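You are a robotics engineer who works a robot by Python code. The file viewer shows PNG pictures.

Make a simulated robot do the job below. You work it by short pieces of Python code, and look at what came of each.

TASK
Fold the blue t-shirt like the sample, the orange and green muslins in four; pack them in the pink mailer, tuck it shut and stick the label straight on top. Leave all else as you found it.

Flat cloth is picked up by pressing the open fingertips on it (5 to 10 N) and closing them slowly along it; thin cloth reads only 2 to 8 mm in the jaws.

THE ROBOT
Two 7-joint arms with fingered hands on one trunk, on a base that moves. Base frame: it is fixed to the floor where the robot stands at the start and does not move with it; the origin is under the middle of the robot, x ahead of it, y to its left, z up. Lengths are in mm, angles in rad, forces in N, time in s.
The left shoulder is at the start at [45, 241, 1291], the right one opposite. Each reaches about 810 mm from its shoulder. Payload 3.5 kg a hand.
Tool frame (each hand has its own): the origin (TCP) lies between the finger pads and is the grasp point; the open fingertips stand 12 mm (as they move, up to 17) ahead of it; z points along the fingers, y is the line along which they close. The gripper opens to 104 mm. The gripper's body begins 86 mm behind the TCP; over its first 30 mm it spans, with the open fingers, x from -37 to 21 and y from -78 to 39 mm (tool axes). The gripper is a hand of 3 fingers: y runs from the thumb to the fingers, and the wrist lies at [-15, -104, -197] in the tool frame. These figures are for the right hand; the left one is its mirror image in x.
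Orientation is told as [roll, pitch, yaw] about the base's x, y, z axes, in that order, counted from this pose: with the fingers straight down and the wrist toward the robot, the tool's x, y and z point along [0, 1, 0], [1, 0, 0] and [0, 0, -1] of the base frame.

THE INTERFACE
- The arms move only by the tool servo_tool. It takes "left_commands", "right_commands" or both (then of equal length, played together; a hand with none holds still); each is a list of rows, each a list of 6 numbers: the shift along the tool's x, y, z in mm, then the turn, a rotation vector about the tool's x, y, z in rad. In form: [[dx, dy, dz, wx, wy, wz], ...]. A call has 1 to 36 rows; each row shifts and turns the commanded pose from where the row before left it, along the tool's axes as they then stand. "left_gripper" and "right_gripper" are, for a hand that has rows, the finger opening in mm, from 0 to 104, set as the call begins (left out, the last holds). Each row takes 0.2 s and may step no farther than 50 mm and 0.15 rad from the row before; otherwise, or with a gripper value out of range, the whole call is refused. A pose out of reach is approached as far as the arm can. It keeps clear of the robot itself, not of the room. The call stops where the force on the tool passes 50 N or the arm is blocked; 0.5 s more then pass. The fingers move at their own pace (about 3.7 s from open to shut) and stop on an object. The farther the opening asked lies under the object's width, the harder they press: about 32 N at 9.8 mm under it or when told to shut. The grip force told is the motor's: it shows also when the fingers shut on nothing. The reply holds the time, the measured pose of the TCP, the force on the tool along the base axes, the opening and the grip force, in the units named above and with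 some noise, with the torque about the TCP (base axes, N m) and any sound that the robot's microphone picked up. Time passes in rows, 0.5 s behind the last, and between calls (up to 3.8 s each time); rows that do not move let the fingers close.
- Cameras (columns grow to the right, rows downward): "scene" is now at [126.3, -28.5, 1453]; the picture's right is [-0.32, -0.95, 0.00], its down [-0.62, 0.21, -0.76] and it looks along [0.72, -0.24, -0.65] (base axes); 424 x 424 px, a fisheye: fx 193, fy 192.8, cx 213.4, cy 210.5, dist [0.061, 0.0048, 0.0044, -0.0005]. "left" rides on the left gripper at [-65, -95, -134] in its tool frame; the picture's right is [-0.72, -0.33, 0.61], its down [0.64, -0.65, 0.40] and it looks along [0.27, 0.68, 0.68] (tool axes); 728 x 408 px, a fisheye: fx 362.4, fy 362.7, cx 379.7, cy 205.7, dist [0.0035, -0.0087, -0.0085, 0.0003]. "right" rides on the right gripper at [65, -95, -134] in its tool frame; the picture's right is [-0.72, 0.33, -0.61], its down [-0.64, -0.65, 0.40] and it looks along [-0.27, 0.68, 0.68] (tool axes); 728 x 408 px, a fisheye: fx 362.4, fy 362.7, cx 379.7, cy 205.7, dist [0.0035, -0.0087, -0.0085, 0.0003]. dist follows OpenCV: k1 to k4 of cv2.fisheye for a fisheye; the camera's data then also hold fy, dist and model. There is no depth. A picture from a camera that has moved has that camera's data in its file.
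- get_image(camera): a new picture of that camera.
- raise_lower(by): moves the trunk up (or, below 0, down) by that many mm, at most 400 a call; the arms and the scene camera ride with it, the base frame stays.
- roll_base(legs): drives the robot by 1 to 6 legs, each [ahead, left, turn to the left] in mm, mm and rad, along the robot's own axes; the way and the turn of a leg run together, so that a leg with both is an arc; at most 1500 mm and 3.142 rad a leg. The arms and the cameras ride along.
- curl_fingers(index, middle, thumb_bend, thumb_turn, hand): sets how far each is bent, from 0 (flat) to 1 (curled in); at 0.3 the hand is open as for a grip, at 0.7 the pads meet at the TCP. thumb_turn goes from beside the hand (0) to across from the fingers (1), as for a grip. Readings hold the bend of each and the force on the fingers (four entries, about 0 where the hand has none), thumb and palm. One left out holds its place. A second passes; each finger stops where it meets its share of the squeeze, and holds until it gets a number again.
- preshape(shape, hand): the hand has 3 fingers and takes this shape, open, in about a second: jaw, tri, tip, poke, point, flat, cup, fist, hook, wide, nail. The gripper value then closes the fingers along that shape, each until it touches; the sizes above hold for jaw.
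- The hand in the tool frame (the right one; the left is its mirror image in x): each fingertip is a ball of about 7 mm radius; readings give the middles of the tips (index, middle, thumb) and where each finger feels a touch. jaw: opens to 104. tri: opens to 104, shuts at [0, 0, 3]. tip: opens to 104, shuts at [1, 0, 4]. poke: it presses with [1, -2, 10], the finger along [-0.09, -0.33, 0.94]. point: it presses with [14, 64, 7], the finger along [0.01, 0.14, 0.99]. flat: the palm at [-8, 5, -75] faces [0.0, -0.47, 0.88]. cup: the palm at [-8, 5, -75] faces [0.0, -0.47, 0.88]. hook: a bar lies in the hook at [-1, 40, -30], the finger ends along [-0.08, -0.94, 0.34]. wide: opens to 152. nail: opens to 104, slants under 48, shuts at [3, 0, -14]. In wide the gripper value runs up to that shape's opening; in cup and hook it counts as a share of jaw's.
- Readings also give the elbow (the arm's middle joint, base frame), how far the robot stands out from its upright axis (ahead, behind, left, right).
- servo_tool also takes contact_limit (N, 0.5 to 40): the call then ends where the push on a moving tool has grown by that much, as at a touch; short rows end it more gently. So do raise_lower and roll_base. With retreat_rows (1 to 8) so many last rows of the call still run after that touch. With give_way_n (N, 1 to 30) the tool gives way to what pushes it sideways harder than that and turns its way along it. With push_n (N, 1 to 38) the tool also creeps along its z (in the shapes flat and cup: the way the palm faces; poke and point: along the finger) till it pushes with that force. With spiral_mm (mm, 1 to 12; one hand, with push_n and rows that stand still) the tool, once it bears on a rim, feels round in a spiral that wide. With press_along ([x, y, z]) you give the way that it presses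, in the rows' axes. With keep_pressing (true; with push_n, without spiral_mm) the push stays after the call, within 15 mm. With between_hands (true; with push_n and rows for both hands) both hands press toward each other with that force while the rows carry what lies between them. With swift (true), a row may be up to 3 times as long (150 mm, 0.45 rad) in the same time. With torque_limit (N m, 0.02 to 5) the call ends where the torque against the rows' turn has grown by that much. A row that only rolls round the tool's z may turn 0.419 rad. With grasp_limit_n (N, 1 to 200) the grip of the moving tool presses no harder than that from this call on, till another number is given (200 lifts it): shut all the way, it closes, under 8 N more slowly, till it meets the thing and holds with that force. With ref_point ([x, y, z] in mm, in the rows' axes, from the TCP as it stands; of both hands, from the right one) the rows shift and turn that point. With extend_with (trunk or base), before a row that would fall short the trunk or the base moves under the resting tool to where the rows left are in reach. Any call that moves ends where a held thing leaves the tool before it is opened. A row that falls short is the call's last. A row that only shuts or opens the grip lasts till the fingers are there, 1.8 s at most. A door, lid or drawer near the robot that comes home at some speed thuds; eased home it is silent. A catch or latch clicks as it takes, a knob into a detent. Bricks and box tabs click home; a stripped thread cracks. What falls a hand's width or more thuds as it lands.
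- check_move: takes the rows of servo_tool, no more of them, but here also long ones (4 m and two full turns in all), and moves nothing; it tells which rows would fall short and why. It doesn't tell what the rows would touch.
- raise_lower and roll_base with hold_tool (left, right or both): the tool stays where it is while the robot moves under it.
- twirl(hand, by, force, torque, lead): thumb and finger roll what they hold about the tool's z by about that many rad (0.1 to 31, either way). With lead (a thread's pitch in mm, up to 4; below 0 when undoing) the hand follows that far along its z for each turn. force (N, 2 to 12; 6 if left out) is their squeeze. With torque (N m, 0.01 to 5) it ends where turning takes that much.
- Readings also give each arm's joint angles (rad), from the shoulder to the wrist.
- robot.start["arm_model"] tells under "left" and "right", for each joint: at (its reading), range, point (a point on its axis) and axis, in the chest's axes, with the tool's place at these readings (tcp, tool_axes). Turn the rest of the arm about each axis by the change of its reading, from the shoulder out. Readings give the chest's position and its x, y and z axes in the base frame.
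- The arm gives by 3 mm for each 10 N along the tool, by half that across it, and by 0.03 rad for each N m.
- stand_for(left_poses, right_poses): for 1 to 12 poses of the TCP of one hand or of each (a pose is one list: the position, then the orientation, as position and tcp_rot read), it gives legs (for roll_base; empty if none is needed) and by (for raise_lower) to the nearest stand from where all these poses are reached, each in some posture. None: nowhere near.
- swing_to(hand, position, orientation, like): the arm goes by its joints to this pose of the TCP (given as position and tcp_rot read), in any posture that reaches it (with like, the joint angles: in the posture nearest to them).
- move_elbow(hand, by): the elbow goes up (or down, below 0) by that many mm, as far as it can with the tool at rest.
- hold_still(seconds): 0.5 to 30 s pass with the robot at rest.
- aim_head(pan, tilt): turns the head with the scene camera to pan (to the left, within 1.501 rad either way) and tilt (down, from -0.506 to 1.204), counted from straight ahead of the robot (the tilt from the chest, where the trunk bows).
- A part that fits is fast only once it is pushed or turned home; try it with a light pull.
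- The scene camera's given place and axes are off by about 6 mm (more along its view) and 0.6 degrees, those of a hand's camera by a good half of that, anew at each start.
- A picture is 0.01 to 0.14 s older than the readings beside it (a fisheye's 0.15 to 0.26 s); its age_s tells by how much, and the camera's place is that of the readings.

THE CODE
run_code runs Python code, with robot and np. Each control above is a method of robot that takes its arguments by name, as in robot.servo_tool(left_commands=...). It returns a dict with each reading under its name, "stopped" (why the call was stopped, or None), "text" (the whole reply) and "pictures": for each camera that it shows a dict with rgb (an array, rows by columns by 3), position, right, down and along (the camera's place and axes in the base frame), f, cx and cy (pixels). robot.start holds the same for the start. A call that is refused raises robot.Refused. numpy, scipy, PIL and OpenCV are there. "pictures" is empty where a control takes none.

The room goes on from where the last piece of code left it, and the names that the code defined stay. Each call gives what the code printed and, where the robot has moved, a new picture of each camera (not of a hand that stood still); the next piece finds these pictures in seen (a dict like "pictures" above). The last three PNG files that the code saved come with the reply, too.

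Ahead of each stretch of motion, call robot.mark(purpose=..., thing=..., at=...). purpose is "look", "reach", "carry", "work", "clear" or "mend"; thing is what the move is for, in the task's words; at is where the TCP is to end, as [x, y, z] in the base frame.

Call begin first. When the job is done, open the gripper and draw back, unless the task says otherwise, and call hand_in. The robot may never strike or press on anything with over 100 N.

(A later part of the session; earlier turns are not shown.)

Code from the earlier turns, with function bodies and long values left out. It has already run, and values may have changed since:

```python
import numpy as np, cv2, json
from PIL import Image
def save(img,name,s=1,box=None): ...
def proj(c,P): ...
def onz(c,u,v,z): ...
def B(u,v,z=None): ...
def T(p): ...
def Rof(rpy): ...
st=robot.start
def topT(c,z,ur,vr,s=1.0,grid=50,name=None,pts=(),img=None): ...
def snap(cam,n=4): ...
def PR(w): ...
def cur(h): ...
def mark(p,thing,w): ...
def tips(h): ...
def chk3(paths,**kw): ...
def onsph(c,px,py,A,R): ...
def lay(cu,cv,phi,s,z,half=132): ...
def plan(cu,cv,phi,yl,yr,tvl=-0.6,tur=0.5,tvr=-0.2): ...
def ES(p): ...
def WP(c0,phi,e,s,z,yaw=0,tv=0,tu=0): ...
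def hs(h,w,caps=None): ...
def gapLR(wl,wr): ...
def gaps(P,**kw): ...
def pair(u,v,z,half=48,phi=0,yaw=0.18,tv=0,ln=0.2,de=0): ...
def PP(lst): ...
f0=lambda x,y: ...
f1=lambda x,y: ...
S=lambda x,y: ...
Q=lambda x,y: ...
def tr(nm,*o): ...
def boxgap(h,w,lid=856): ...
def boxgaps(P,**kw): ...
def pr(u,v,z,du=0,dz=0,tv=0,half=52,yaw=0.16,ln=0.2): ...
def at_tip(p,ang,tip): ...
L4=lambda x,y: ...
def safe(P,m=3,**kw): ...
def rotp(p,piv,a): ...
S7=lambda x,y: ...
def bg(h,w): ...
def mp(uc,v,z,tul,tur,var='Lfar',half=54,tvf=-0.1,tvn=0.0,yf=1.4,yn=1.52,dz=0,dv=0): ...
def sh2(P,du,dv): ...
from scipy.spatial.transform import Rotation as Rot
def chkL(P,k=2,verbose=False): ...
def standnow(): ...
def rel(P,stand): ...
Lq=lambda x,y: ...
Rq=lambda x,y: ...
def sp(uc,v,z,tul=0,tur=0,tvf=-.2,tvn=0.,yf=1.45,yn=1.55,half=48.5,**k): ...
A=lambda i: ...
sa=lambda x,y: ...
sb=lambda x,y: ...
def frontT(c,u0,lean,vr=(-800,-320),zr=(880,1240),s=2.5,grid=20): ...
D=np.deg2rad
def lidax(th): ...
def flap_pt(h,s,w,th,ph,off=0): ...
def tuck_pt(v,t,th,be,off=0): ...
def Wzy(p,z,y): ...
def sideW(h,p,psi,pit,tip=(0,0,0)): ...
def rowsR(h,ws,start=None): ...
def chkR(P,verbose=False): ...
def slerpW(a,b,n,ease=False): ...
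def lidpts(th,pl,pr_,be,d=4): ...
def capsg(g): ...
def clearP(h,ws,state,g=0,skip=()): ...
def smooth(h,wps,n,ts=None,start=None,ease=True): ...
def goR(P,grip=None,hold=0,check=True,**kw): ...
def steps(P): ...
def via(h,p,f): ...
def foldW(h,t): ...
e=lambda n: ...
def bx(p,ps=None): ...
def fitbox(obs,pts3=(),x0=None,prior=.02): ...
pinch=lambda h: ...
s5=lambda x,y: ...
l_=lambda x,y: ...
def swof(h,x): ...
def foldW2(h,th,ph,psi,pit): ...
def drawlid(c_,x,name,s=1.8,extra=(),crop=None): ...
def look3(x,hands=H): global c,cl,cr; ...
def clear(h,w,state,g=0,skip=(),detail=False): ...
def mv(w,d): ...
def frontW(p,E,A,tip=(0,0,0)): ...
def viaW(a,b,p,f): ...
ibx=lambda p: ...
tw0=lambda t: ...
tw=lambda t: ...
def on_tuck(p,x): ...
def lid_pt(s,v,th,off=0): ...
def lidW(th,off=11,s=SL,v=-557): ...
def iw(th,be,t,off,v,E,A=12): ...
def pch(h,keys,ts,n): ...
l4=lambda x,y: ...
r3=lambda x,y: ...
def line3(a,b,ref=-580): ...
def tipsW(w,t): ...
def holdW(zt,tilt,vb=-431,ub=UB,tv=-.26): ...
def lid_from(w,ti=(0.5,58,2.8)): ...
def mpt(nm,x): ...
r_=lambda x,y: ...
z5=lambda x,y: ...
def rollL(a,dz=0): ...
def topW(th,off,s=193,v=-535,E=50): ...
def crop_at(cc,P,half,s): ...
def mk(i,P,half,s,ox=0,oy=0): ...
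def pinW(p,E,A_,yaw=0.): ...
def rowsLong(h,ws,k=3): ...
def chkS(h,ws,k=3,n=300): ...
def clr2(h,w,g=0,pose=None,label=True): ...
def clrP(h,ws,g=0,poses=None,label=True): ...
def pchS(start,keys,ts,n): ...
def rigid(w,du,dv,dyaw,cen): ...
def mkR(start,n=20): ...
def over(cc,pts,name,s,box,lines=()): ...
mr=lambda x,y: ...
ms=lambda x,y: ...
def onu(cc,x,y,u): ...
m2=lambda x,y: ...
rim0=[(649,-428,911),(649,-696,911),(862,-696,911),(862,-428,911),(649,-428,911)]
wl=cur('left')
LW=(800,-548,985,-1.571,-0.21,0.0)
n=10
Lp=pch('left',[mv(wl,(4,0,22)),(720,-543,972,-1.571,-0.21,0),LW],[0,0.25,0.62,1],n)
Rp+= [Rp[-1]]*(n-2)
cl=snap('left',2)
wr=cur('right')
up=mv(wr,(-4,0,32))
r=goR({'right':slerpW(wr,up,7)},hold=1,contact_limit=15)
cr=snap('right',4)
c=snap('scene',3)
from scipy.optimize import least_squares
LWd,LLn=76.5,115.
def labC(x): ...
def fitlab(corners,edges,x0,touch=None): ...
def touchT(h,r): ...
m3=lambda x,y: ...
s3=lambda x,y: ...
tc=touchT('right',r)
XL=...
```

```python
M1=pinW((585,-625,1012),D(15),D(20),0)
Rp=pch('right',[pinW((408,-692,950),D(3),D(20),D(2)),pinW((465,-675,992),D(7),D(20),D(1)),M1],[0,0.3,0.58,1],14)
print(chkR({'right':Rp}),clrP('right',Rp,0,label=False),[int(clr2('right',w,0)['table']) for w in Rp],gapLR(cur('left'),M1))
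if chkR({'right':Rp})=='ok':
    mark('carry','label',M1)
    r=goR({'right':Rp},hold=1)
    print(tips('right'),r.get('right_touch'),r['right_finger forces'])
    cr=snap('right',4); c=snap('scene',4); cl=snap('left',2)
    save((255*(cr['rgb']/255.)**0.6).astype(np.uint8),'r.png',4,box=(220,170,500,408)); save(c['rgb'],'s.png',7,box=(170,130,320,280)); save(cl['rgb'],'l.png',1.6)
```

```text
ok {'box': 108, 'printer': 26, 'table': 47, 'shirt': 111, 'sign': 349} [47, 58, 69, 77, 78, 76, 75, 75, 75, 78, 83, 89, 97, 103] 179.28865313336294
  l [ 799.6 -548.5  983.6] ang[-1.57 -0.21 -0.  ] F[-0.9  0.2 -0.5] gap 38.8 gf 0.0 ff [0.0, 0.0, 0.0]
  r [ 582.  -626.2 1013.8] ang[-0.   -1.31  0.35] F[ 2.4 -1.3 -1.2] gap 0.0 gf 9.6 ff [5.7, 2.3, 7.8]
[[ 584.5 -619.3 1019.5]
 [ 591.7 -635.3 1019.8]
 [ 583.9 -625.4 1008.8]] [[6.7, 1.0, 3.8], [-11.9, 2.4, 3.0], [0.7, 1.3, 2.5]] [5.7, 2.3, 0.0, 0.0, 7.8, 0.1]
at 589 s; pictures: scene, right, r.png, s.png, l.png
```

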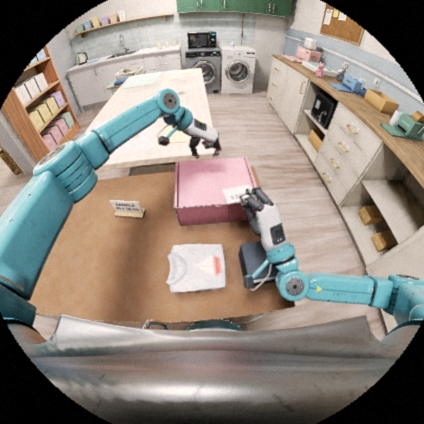

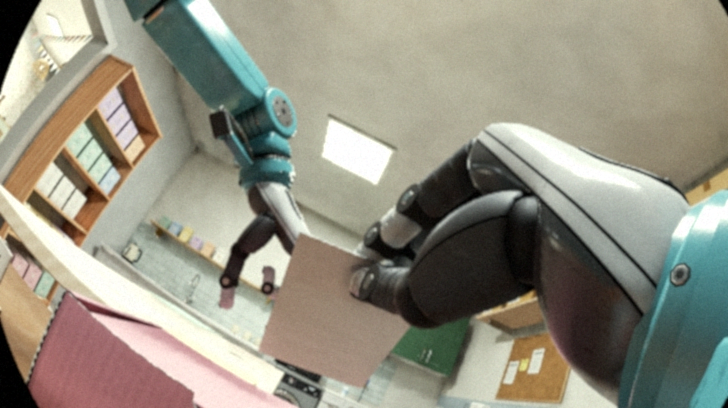

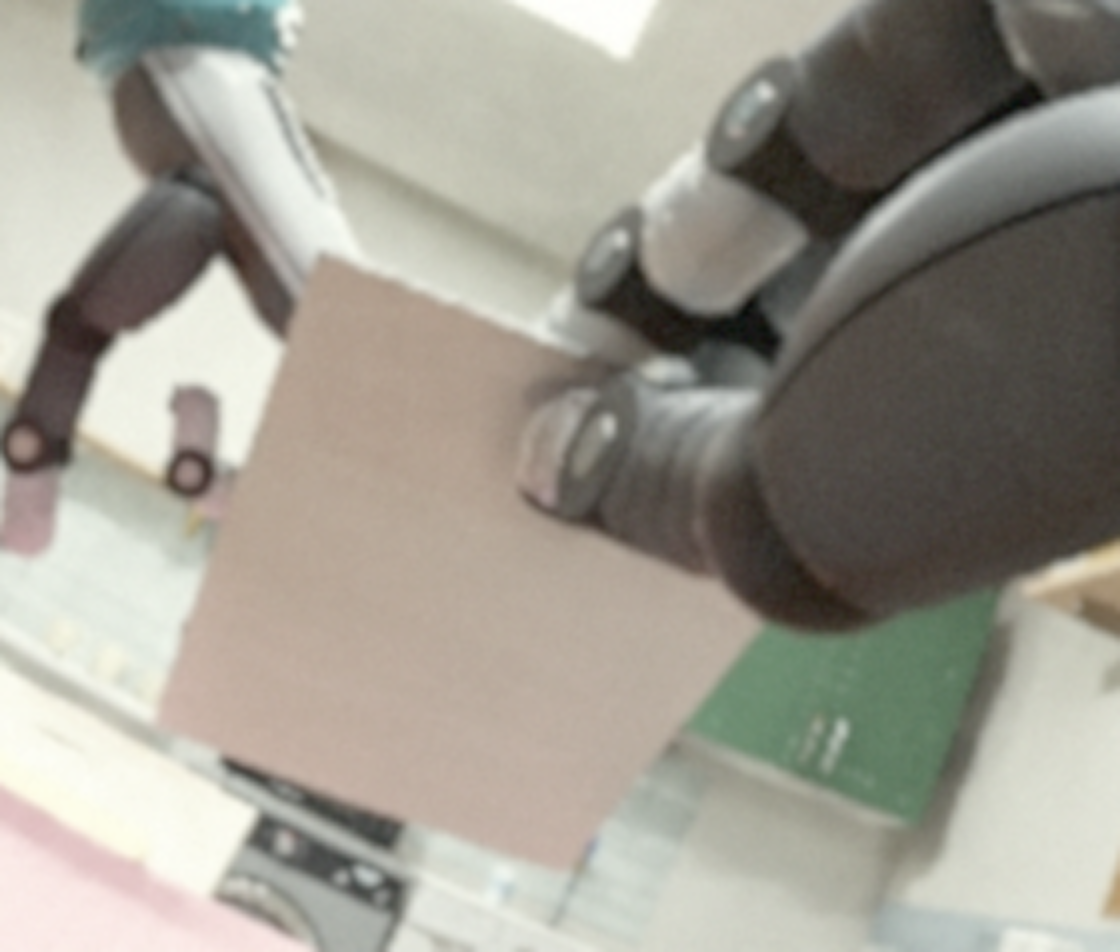

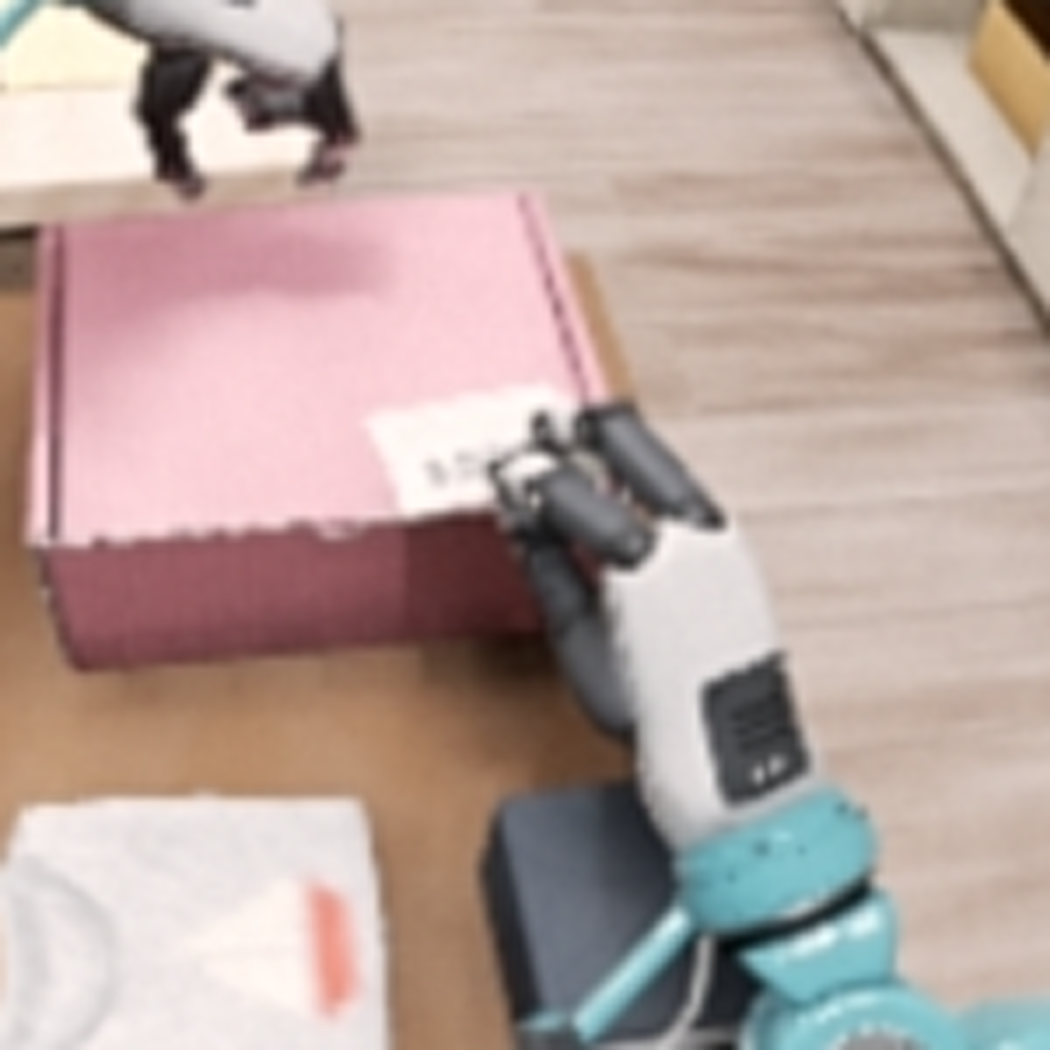

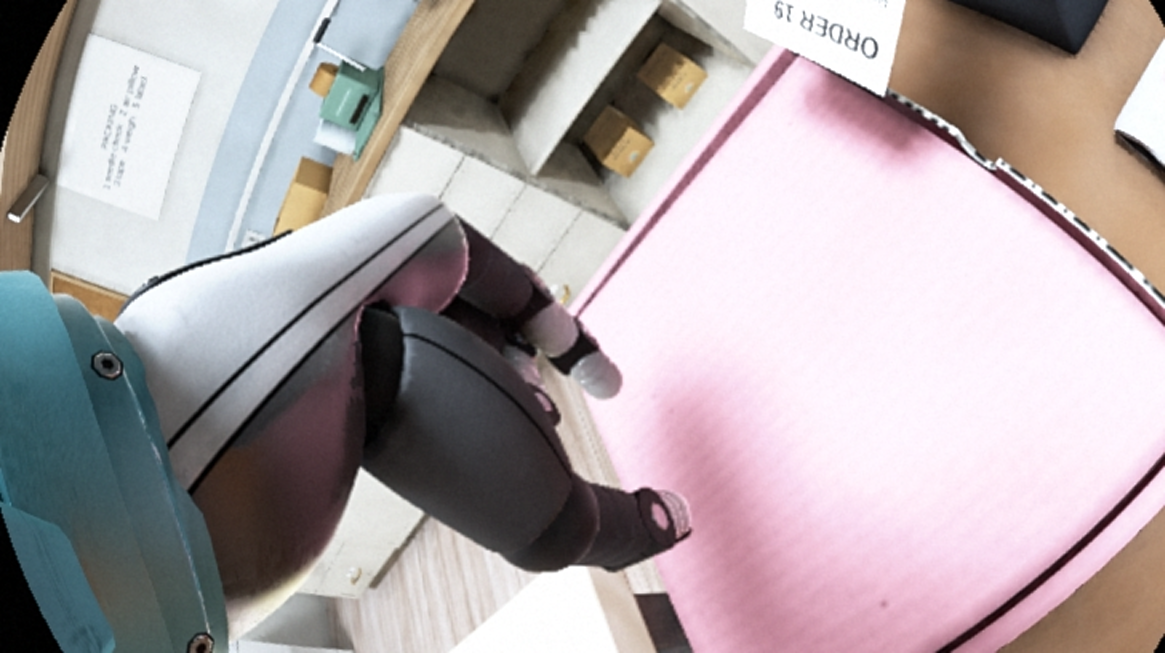

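```python
m3=lambda x,y:(cr,220+(x+.5)/4-.5,170+(y+.5)/4-.5); s3=lambda x,y:(c,170+(x+.5)/7-.5,130+(y+.5)/7-.5); l3=lambda x,y:(cl,(x+.5)/1.6-.5,(y+.5)/1.6-.5)
tc=touchT('right',r); print(np.round(tc,1))
XL=fitlab([('NL',m3(322,256)),('FL',m3(155,728)),('FR',m3(572,874)),('FL',s3(362,413)),('NL',s3(402,514)),('FR',s3(555,385)),('FL',l3(886,97)),('FR',l3(743,29))],[(('NR','FR'),m3(758,630)),(('NR','FR'),m3(690,718)),(('NL','NR'),m3(520,333)),(('NL','NR'),m3(605,365)),(('NL','FL'),l3(905,3))],[578,-626,1018,0.,0.6,0],tc[2])
Cn,Rl=labC(XL); print({k:v.round(1) for k,v in Cn.items()})
tr('FL',m3(155,728),s3(362,413),l3(886,97)); tr('FR',m3(572,874),s3(555,385),l3(743,29)); tr('NL',m3(322,256),s3(402,514))
rim=[bx(p) for p in rim0]
over(cl,[],'l.png',2.8,(330,0,728,408),[rim,[Cn[k] for k in('NL','FL','FR','NR','NL')]])
```

```text
[[ 583.5 -618.6 1014.5]
 [ 589.3 -636.3 1014.3]
 [ 584.4 -624.7 1014.5]]
fit [ 576.4 -625.4 1016.6] [-0.5 31.5 -9.6] res [-0.3 -1.6 -0.1  1.2 -1.  -1.5  0.9  1.   0.7  0.1 -1.4 -0.7 -2.7  1.8 -1.   1.  -2.3 -1.4 -1.3 -1.3 -3.2  2.5]
{'NL': array([ 573.3, -587.7, 1011.2]), 'NR': array([ 579.4, -663.1, 1022.1]), 'FL': array([ 671.4, -588.5,  951.1]), 'FR': array([ 677.4, -664. ,  961.9])}
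FL [ 671.5 -586.8  952.9] [1.7 1.9 1.5]
FR [ 675.8 -666.2  960.9] [1.5 1.7 0.5]
NL [ 574.4 -587.  1010.8] [1. 1.]
at 589 s; pictures: l.png
```

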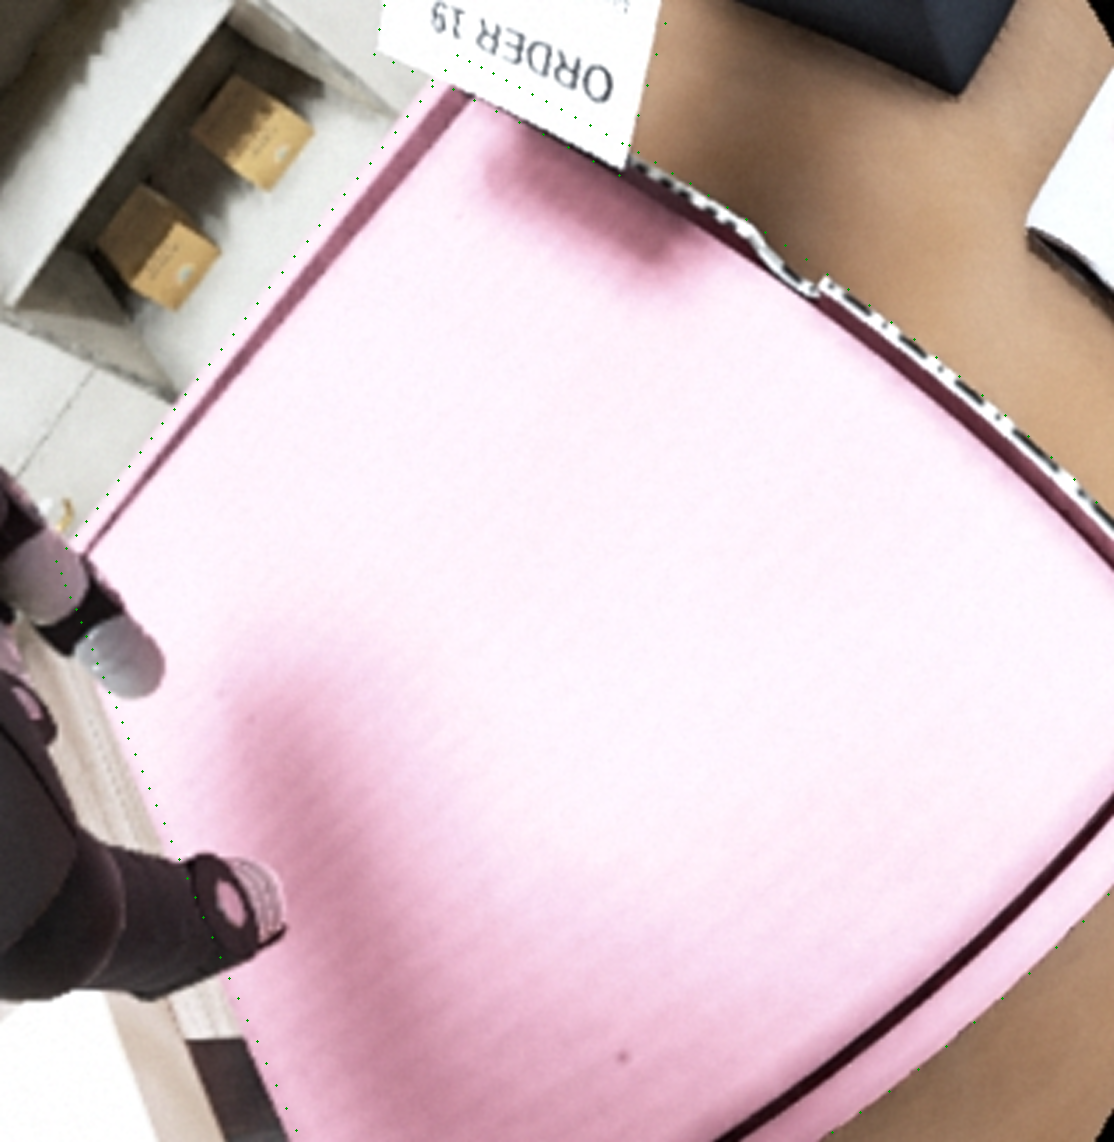

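```python
l4=lambda x,y:(cl,330+(x+.5)/2.8-.5,(y+.5)/2.8-.5)
for nm,pp,z in (('front outer',[(640,158),(740,217),(830,278),(1000,405),(1110,505)],911),('left outer',[(1112,888),(1000,995),(830,1135)],911),('right outer',[(440,80),(250,305),(78,535)],911),('back',[(105,730),(200,945),(290,1140)],911),('lid left edge',[(1112,790),(950,955),(725,1138)],908)):
    P=np.array([T(onz(*l4(*q),z)) for q in pp]); d=P[-1]-P[0]; print(nm,P[:,:2].round(1).tolist(),round(np.degrees(np.arctan2(d[1],d[0]))%90,1))
def profile(cc,h,name,s=4,yr=(-130,80),zr=(-200,30),x0=0):
    p=np.array(st[h+'_position']);Rm=Rof(st[h+'_tcp_rot'])
    Y,Z=np.meshgrid(np.arange(yr[0],yr[1],1/s),np.arange(zr[0],zr[1],1/s))
    uv=proj(cc,p+np.stack([np.full_like(Y,x0),Y,Z],-1)@Rm.T).astype(np.float32)
    im=cv2.remap(np.ascontiguousarray(cc['rgb']),uv[...,0],uv[...,1],cv2.INTER_CUBIC)
    for y in range(-120,80,20): cv2.line(im,(int((y-yr[0])*s),0),(int((y-yr[0])*s),im.shape[0]),(0,0,255),1); cv2.putText(im,str(y),(int((y-yr[0])*s)+2,12),0,.45,(255,0,0),1)
    for z in range(-180,30,20): cv2.line(im,(0,int((z-zr[0])*s)),(im.shape[1],int((z-zr[0])*s)),(0,0,255),1); cv2.putText(im,str(z),(2,int((z-zr[0])*s)-2),0,.45,(255,0,0),1)
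    Image.fromarray(im).save(name)
profile(cr,'left','p.png'); print(st['left_fingertips'])
```

```text
front outer [[654.1, -623.3], [653.4, -589.2], [653.3, -561.4], [652.0, -514.8], [651.5, -485.3]] 1.1
left outer [[695.7, -438.3], [721.9, -438.7], [760.0, -437.7]] 0.5
right outer [[662.7, -704.7], [755.4, -708.2], [852.7, -704.9]] 89.9
back [[873.3, -634.3], [870.7, -556.8], [868.7, -498.9]] 1.9
lid left edge [[685.4, -451.0], [725.7, -450.8], [778.2, -449.0]] 1.3
[[-0.6, 27.4, 4.6], [8.8, -3.5, -47.0], [-0.1, -27.7, 3.5]]
at 589 s; pictures: p.png
```

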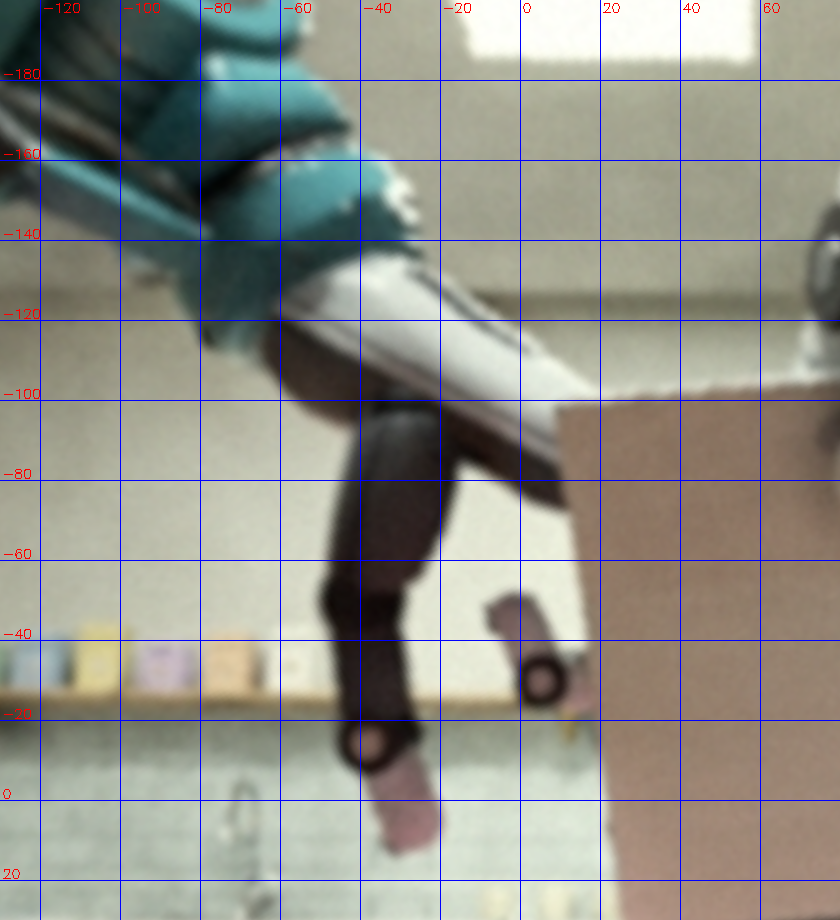

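```python
POSE=np.array([5.,-11.,D(0.9)]); YB=D(0.9)
FE=np.array([821,-572,909.5])
def arcW(pitch,E,dz=0):
    d=Rot.from_euler('z',YB).apply([-np.cos(D(pitch)),0,np.sin(D(pitch))])
    return pinW(FE+107*d+[0,0,dz],D(E),D(20),YB)
TD=arcW(38,22,8)
Rp1=pch('right',[pinW((680,-590,1003),D(19),D(20),YB),TD],[0,0.55,1],9)
arc=[arcW(38-18*t,22+5*t,8*(1-min(1,t*3))) for t in np.linspace(0,1,10)[1:]]
print(chkR({'right':Rp1+arc}))
print(clrP('right',Rp1,0,label=False),clrP('right',arc,0,label=False))
print([int(gapLR(cur('left'),w)) for w in Rp1+arc])
print(tipsW(arc[-1],(-15,-104,-197)),tipsW(arc[-1],(65,-95,-134)))
# label corners on the way in, against the lid and the left fingertips
p0,Rh=PR(cur('right')); LT={k:Rh.T@(np.array(B(*v))-p0) for k,v in Cn.items()}
for w in Rp1[2::2]: print({k:tipsW(w,LT[k]).round(0).tolist() for k in('FL','FR')})
```

```text
ok
{'box': 31, 'printer': 26, 'table': 99, 'shirt': 97, 'sign': 270} {'box': -1, 'printer': 7, 'table': 80, 'shirt': 80, 'sign': 262}
[157, 136, 117, 99, 82, 67, 54, 42, 34, 38, 42, 45, 48, 50, 53, 56, 58, 60]
[ 511.6887 -659.3686  936.4247] [ 542.6202 -562.1481  929.9891]
{'FL': [729.0, -564.0, 942.0], 'FR': [737.0, -640.0, 953.0]}
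{'FL': [762.0, -552.0, 935.0], 'FR': [770.0, -628.0, 945.0]}
{'FL': [791.0, -543.0, 924.0], 'FR': [799.0, -618.0, 935.0]}
{'FL': [814.0, -536.0, 911.0], 'FR': [823.0, -611.0, 921.0]}
at 589 s; pictures: scene
```

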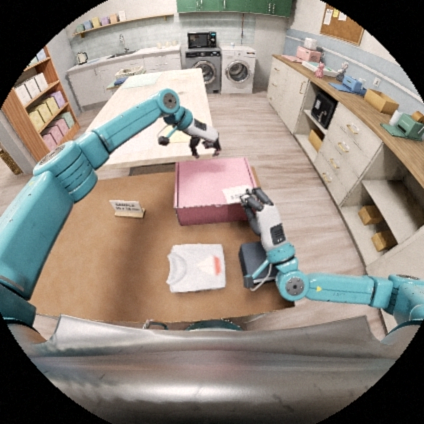

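```python
TD=arcW(38,22,11)
Rp1=pch('right',[pinW((680,-590,1005),D(19),D(20),YB),TD],[0,0.55,1],9)
mark('carry','label',arc[-1])
r=goR({'right':Rp1},hold=1)
print(tips('right'),r.get('right_touch'),r['right_finger forces'],T(r['right_elbow']).round())
cr=snap('right',4); c=snap('scene',4); cl=snap('left',3)
p0,Rh=PR(cur('right')); Cp={k:T(p0+Rh@v) for k,v in LT.items()}; print({k:v.round(1) for k,v in Cp.items()})
lp=[Cp[k] for k in('NL','FL','FR','NR','NL')]
over(cr,[],'r.png',4,(180,170,460,408),[lp]); over(c,[],'s.png',7,(160,120,310,280),[lp]); over(cl,[],'l.png',2.8,(330,0,728,408),[lp])
```

```text
l [ 799.6 -548.4  983.8] ang[-1.57 -0.21 -0.  ] F[-0.9  0.5 -0.5] gap 38.8 gf 0.1 ff [0.0, 0.0, 0.0]
  r [ 734.2 -574.4  986.8] ang[ 0.01 -1.18  0.36] F[ 2.1 -1.6 -0.6] gap 0.0 gf 9.2 ff [5.8, 2.3, 7.8]
[[ 737.4 -567.5  992.1]
 [ 744.7 -583.4  991.6]
 [ 735.5 -573.7  981.6]] [[5.8, 0.5, 4.1], [-11.9, 1.6, 2.8], [0.7, 1.5, 2.8]] [5.8, 2.3, 0.1, 0.1, 7.8, 0.0] [ 369. -884. 1002.]
{'NL': array([ 724.9, -536. ,  985.1]), 'NR': array([ 733. , -611.4,  995.5]), 'FL': array([ 814.7, -536.2,  913.3]), 'FR': array([ 822.9, -611.6,  923.7])}
at 591 s; pictures: scene, right, r.png, s.png, l.png
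```

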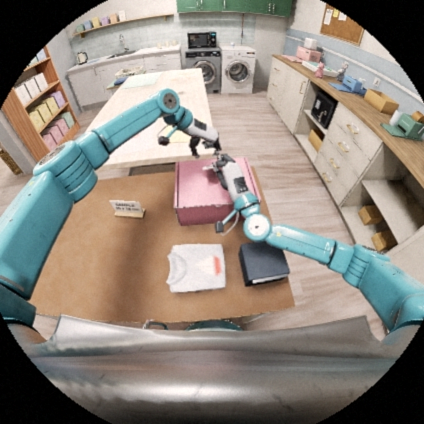

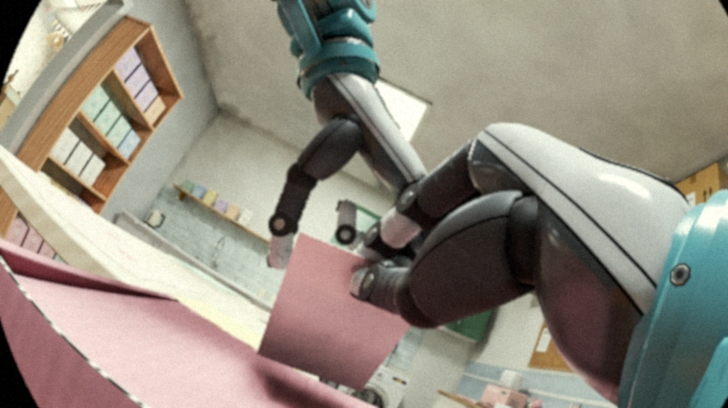

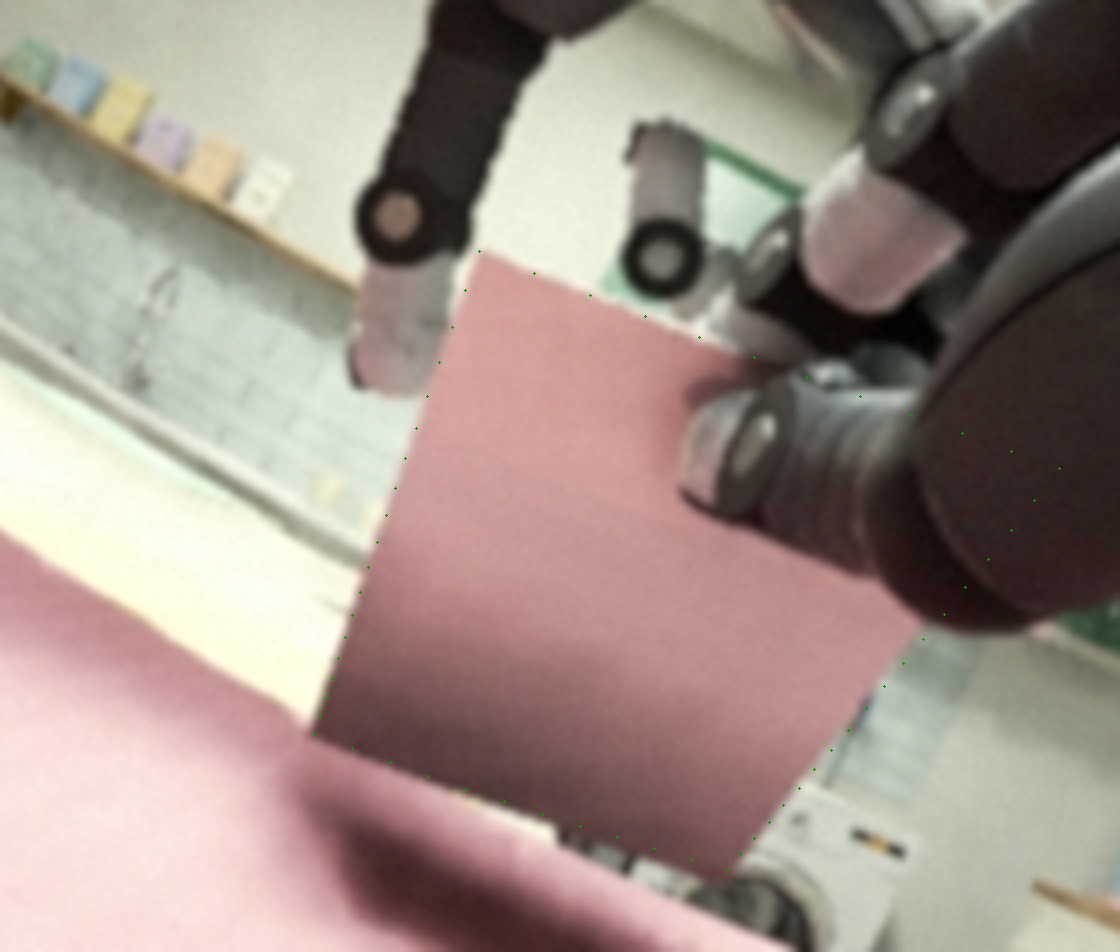

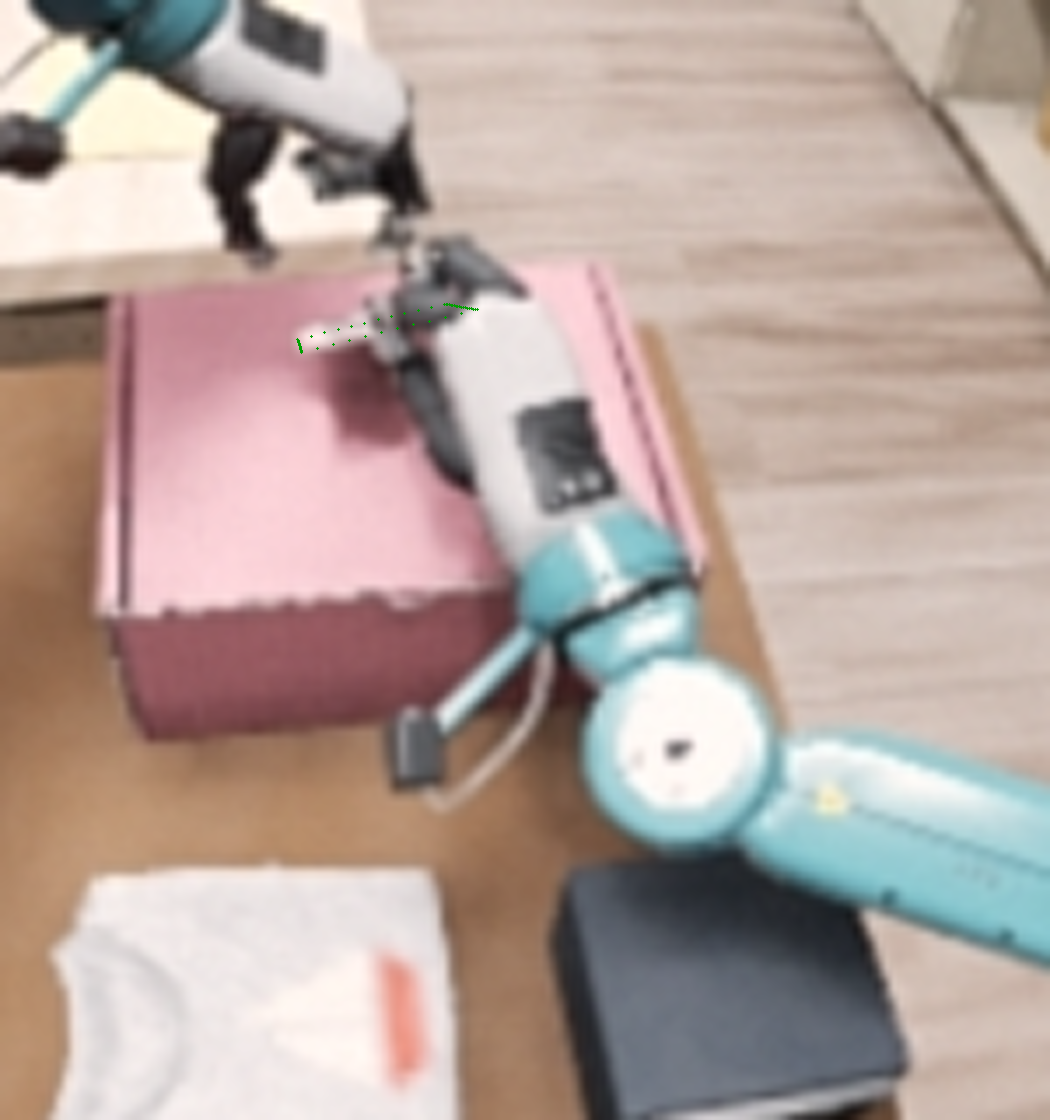

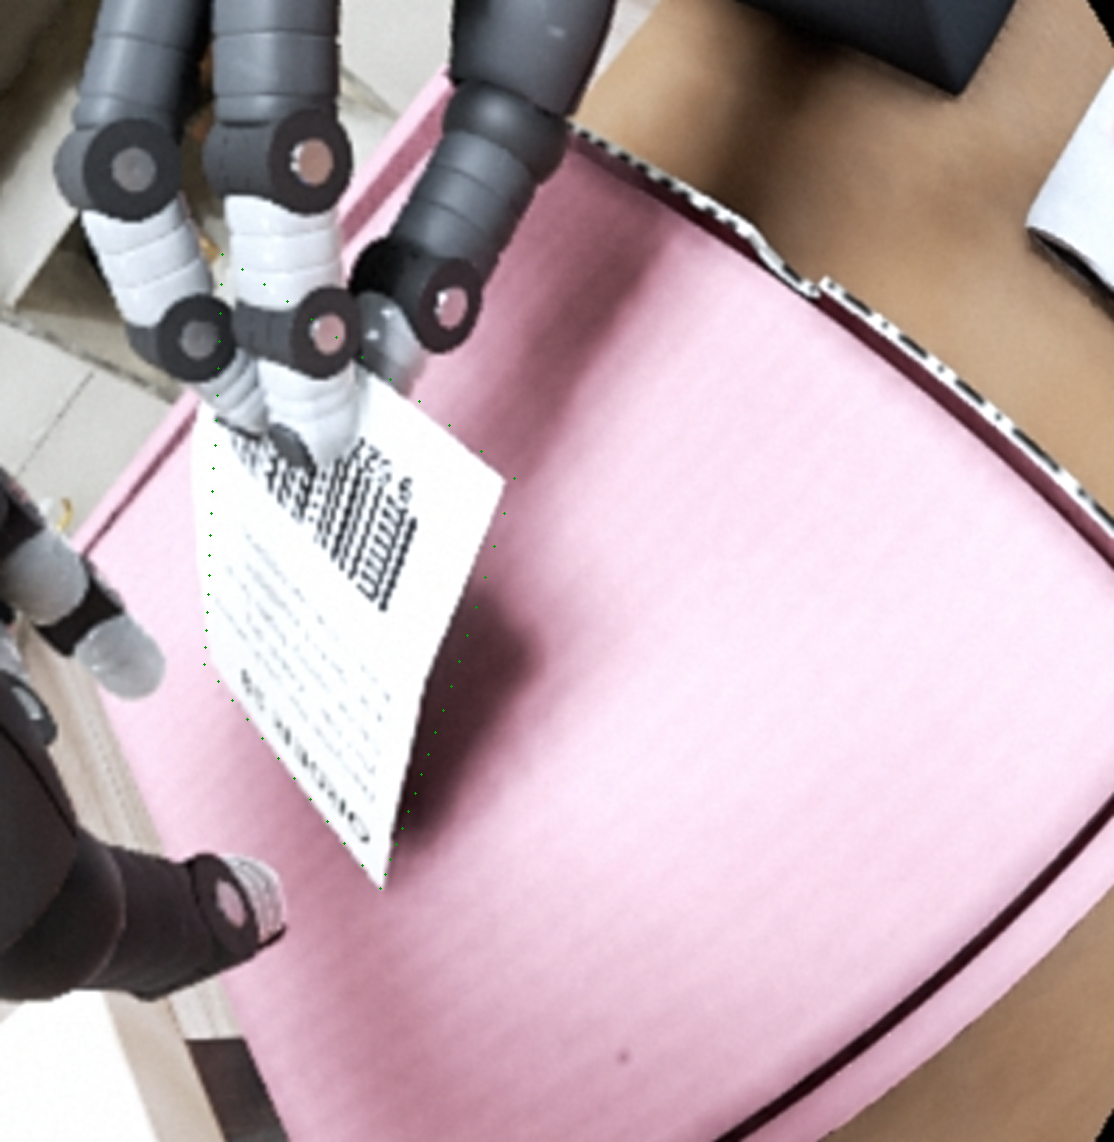

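```python
FE=np.array([816,-572,909.5])
arc=[arcW(42.5,22,0)]+[arcW(42.5-22.5*t,22+5*t) for t in np.linspace(0,1,10)[1:]]
print(chkR({'right':arc}),clrP('right',arc,0,label=False),np.round(arc[0],1))
mark('carry','label',arc[-1])
r=goR({'right':arc},hold=1,contact_limit=5)
print(tips('right'),r.get('right_touch'),r['right_finger forces'])
cr=snap('right',4); c=snap('scene',4); cl=snap('left',3)
tgt=[bx(p) for p in ((696,-522.5,906),(811,-522.5,909.5),(811,-599.5,909.5),(696,-599.5,906),(696,-522.5,906))]
over(cr,[],'r.png',4,(180,170,460,408),[tgt]); over(c,[],'s.png',7,(160,120,310,280),[tgt]); over(cl,[],'l.png',2.8,(330,0,728,408),[tgt])
```

```text
ok {'box': -1, 'printer': 7, 'table': 80, 'shirt': 80, 'sign': 262} [ 734.5 -574.3  982.8    0.    -1.2    0.4]
  l [ 799.6 -548.4  983.6] ang[-1.57 -0.21 -0.  ] F[-0.6  0.6 -0.1] gap 38.8 gf 0.1 ff [0.1, 0.1, 0.0]
  r [ 712.4 -575.2  947.3] ang[ 0.01 -1.09  0.37] F[ 2.4 -1.4 -0.3] gap 0.0 gf 9.8 ff [5.7, 2.3, 7.8]
[[ 716.  -568.3  952.3]
 [ 723.3 -584.1  951.1]
 [ 713.2 -574.5  942. ]] [[5.5, 1.4, 4.4], [-11.3, 1.7, 2.6], [0.9, 1.7, 4.2]] [5.7, 2.3, 0.1, 0.0, 7.8, 0.1]
at 594 s; pictures: scene, right, r.png, s.png, l.png
```

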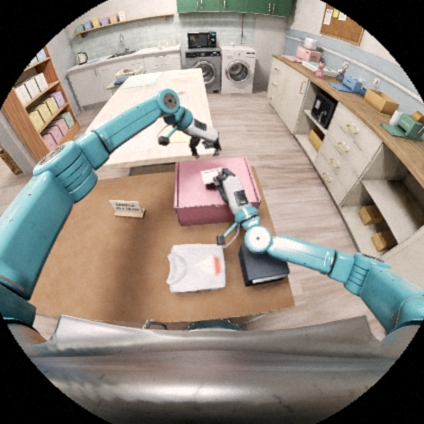

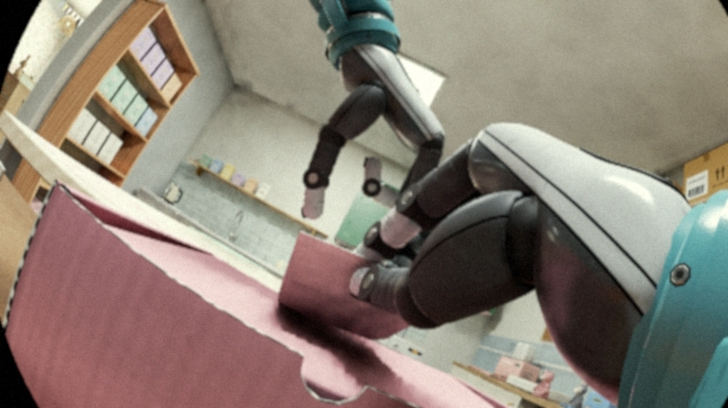

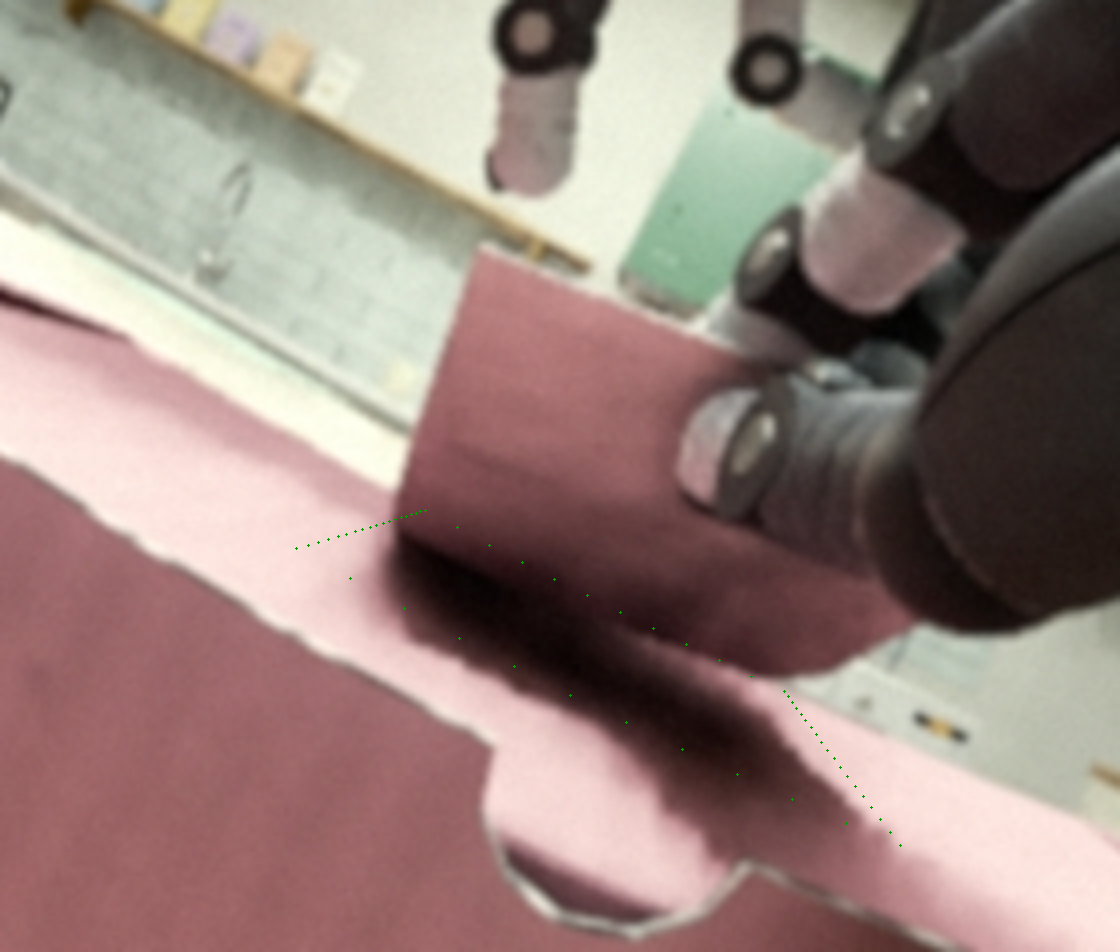

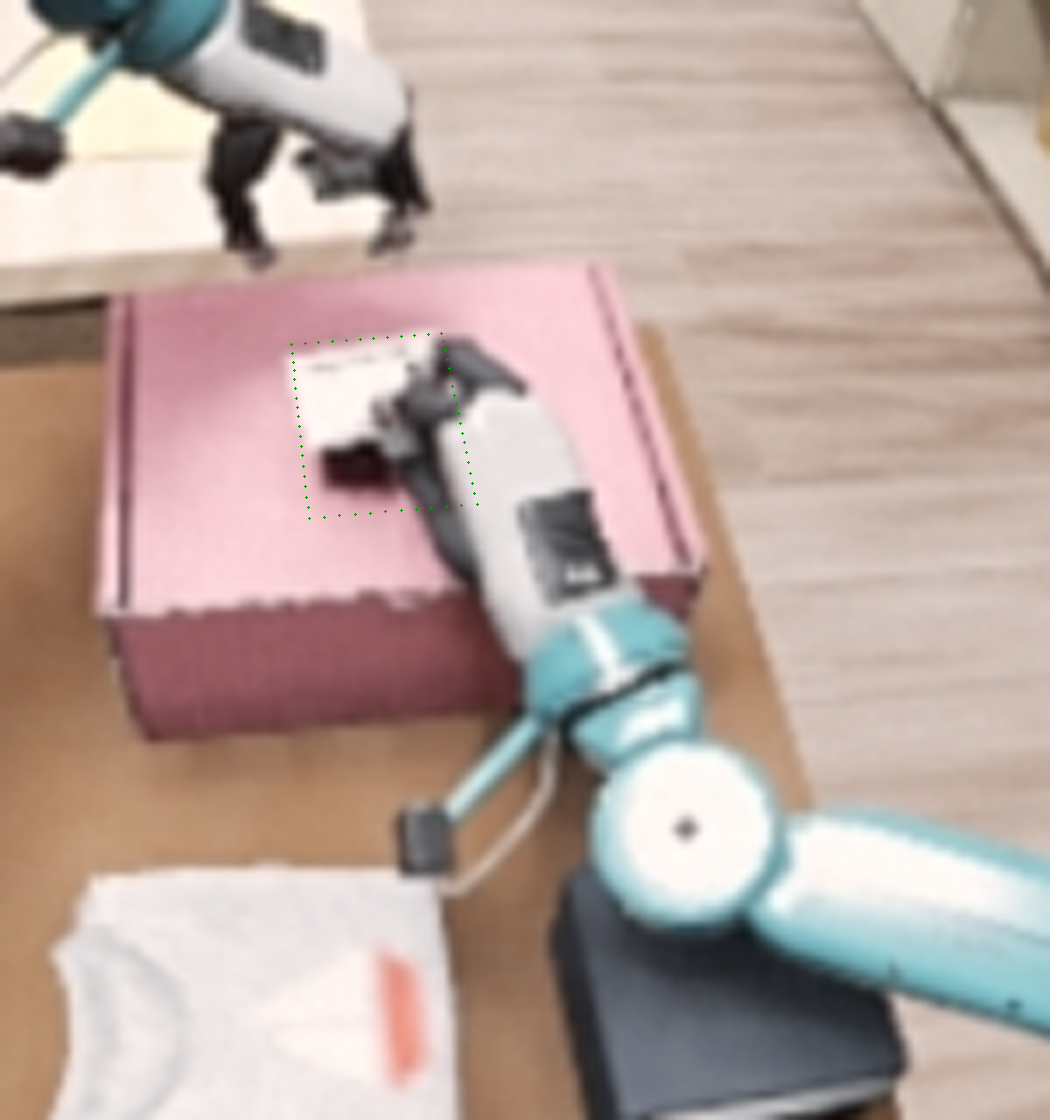

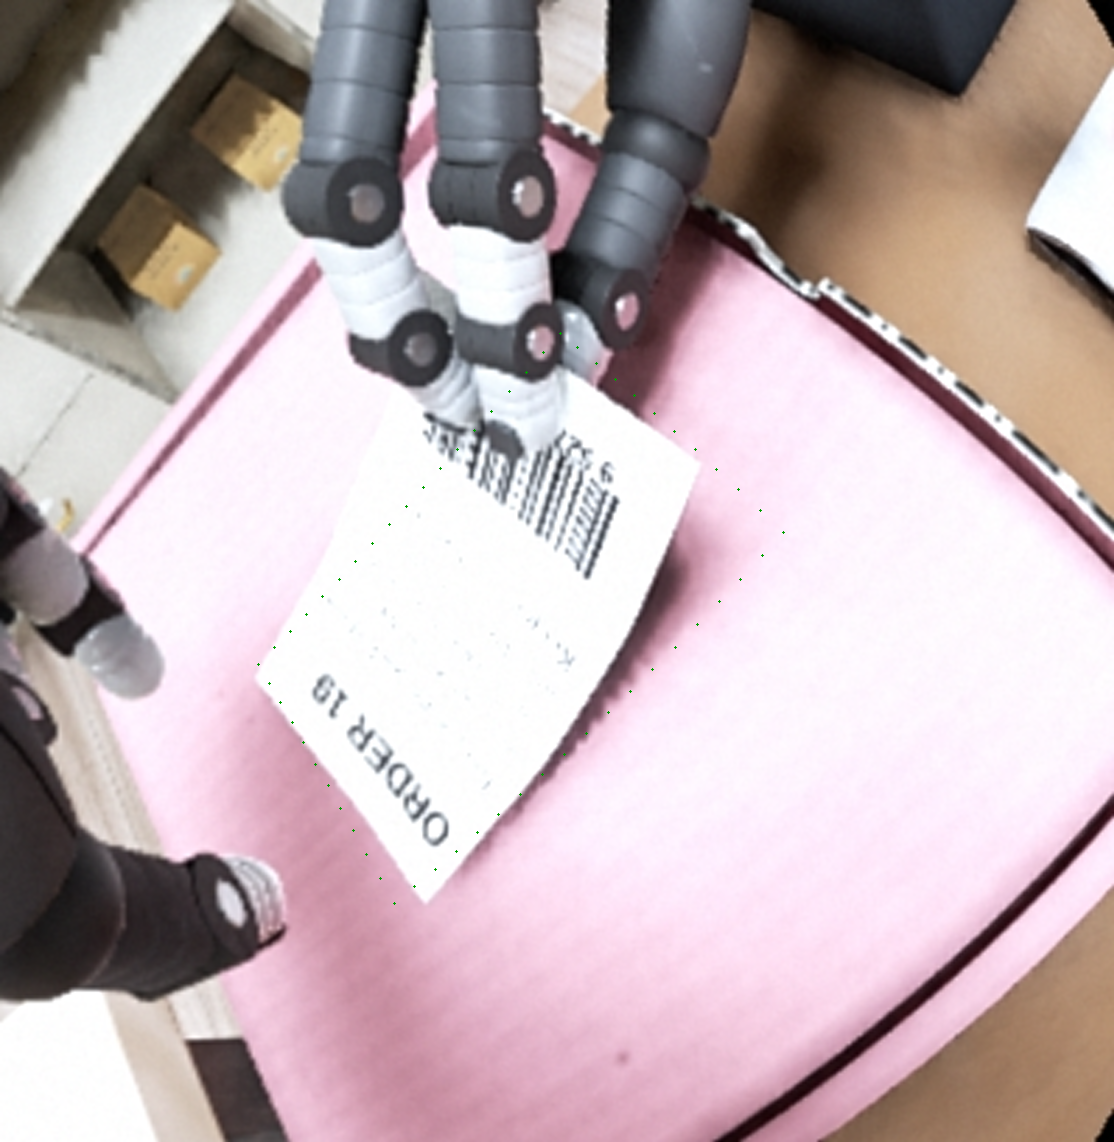

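```python
l4=lambda x,y:(cl,330+(x+.5)/2.8-.5,(y+.5)/2.8-.5); m4=lambda x,y:(cr,180+(x+.5)/4-.5,170+(y+.5)/4-.5); s4=lambda x,y:(c,160+(x+.5)/7-.5,120+(y+.5)/7-.5)
for z in (909,911,915): print(z,'FL',T(onz(*l4(426,903),z)).round(1),'FR',T(onz(*l4(255,680),z)).round(1))
tr('FL',l4(426,903),s4(293,355)); tr('FR',l4(255,680),m4(783,680)); tr('NL',l4(701,463),m4(482,247),s4(310,450))
from scipy import ndimage
g=cl['rgb'].astype(float); wh=np.clip((g[...,1]-g[...,2]*0-200)/55,0,1)
im=topT(cl,910,(640,880),(-720,-420),3.5,grid=20,name='l.png')
im=topT(c,910,(640,880),(-720,-420),3.5,grid=20,name='s.png')
```

```text
909 FL [ 808.6 -527.8  909. ] FR [ 820.1 -607.1  909. ]
911 FL [ 807.6 -527.   911. ] FR [ 819.  -605.5  911. ]
915 FL [ 805.6 -525.4  915. ] FR [ 816.7 -602.3  915. ]
FL [ 813.3 -532.1  902.2] [1.7 1.7]
FR [ 819.7 -607.9  910.3] [1.5 1.5]
NL [ 703.7 -536.7  947. ] [0.2 0.2 0.3]
at 594 s; pictures: l.png, s.png
```

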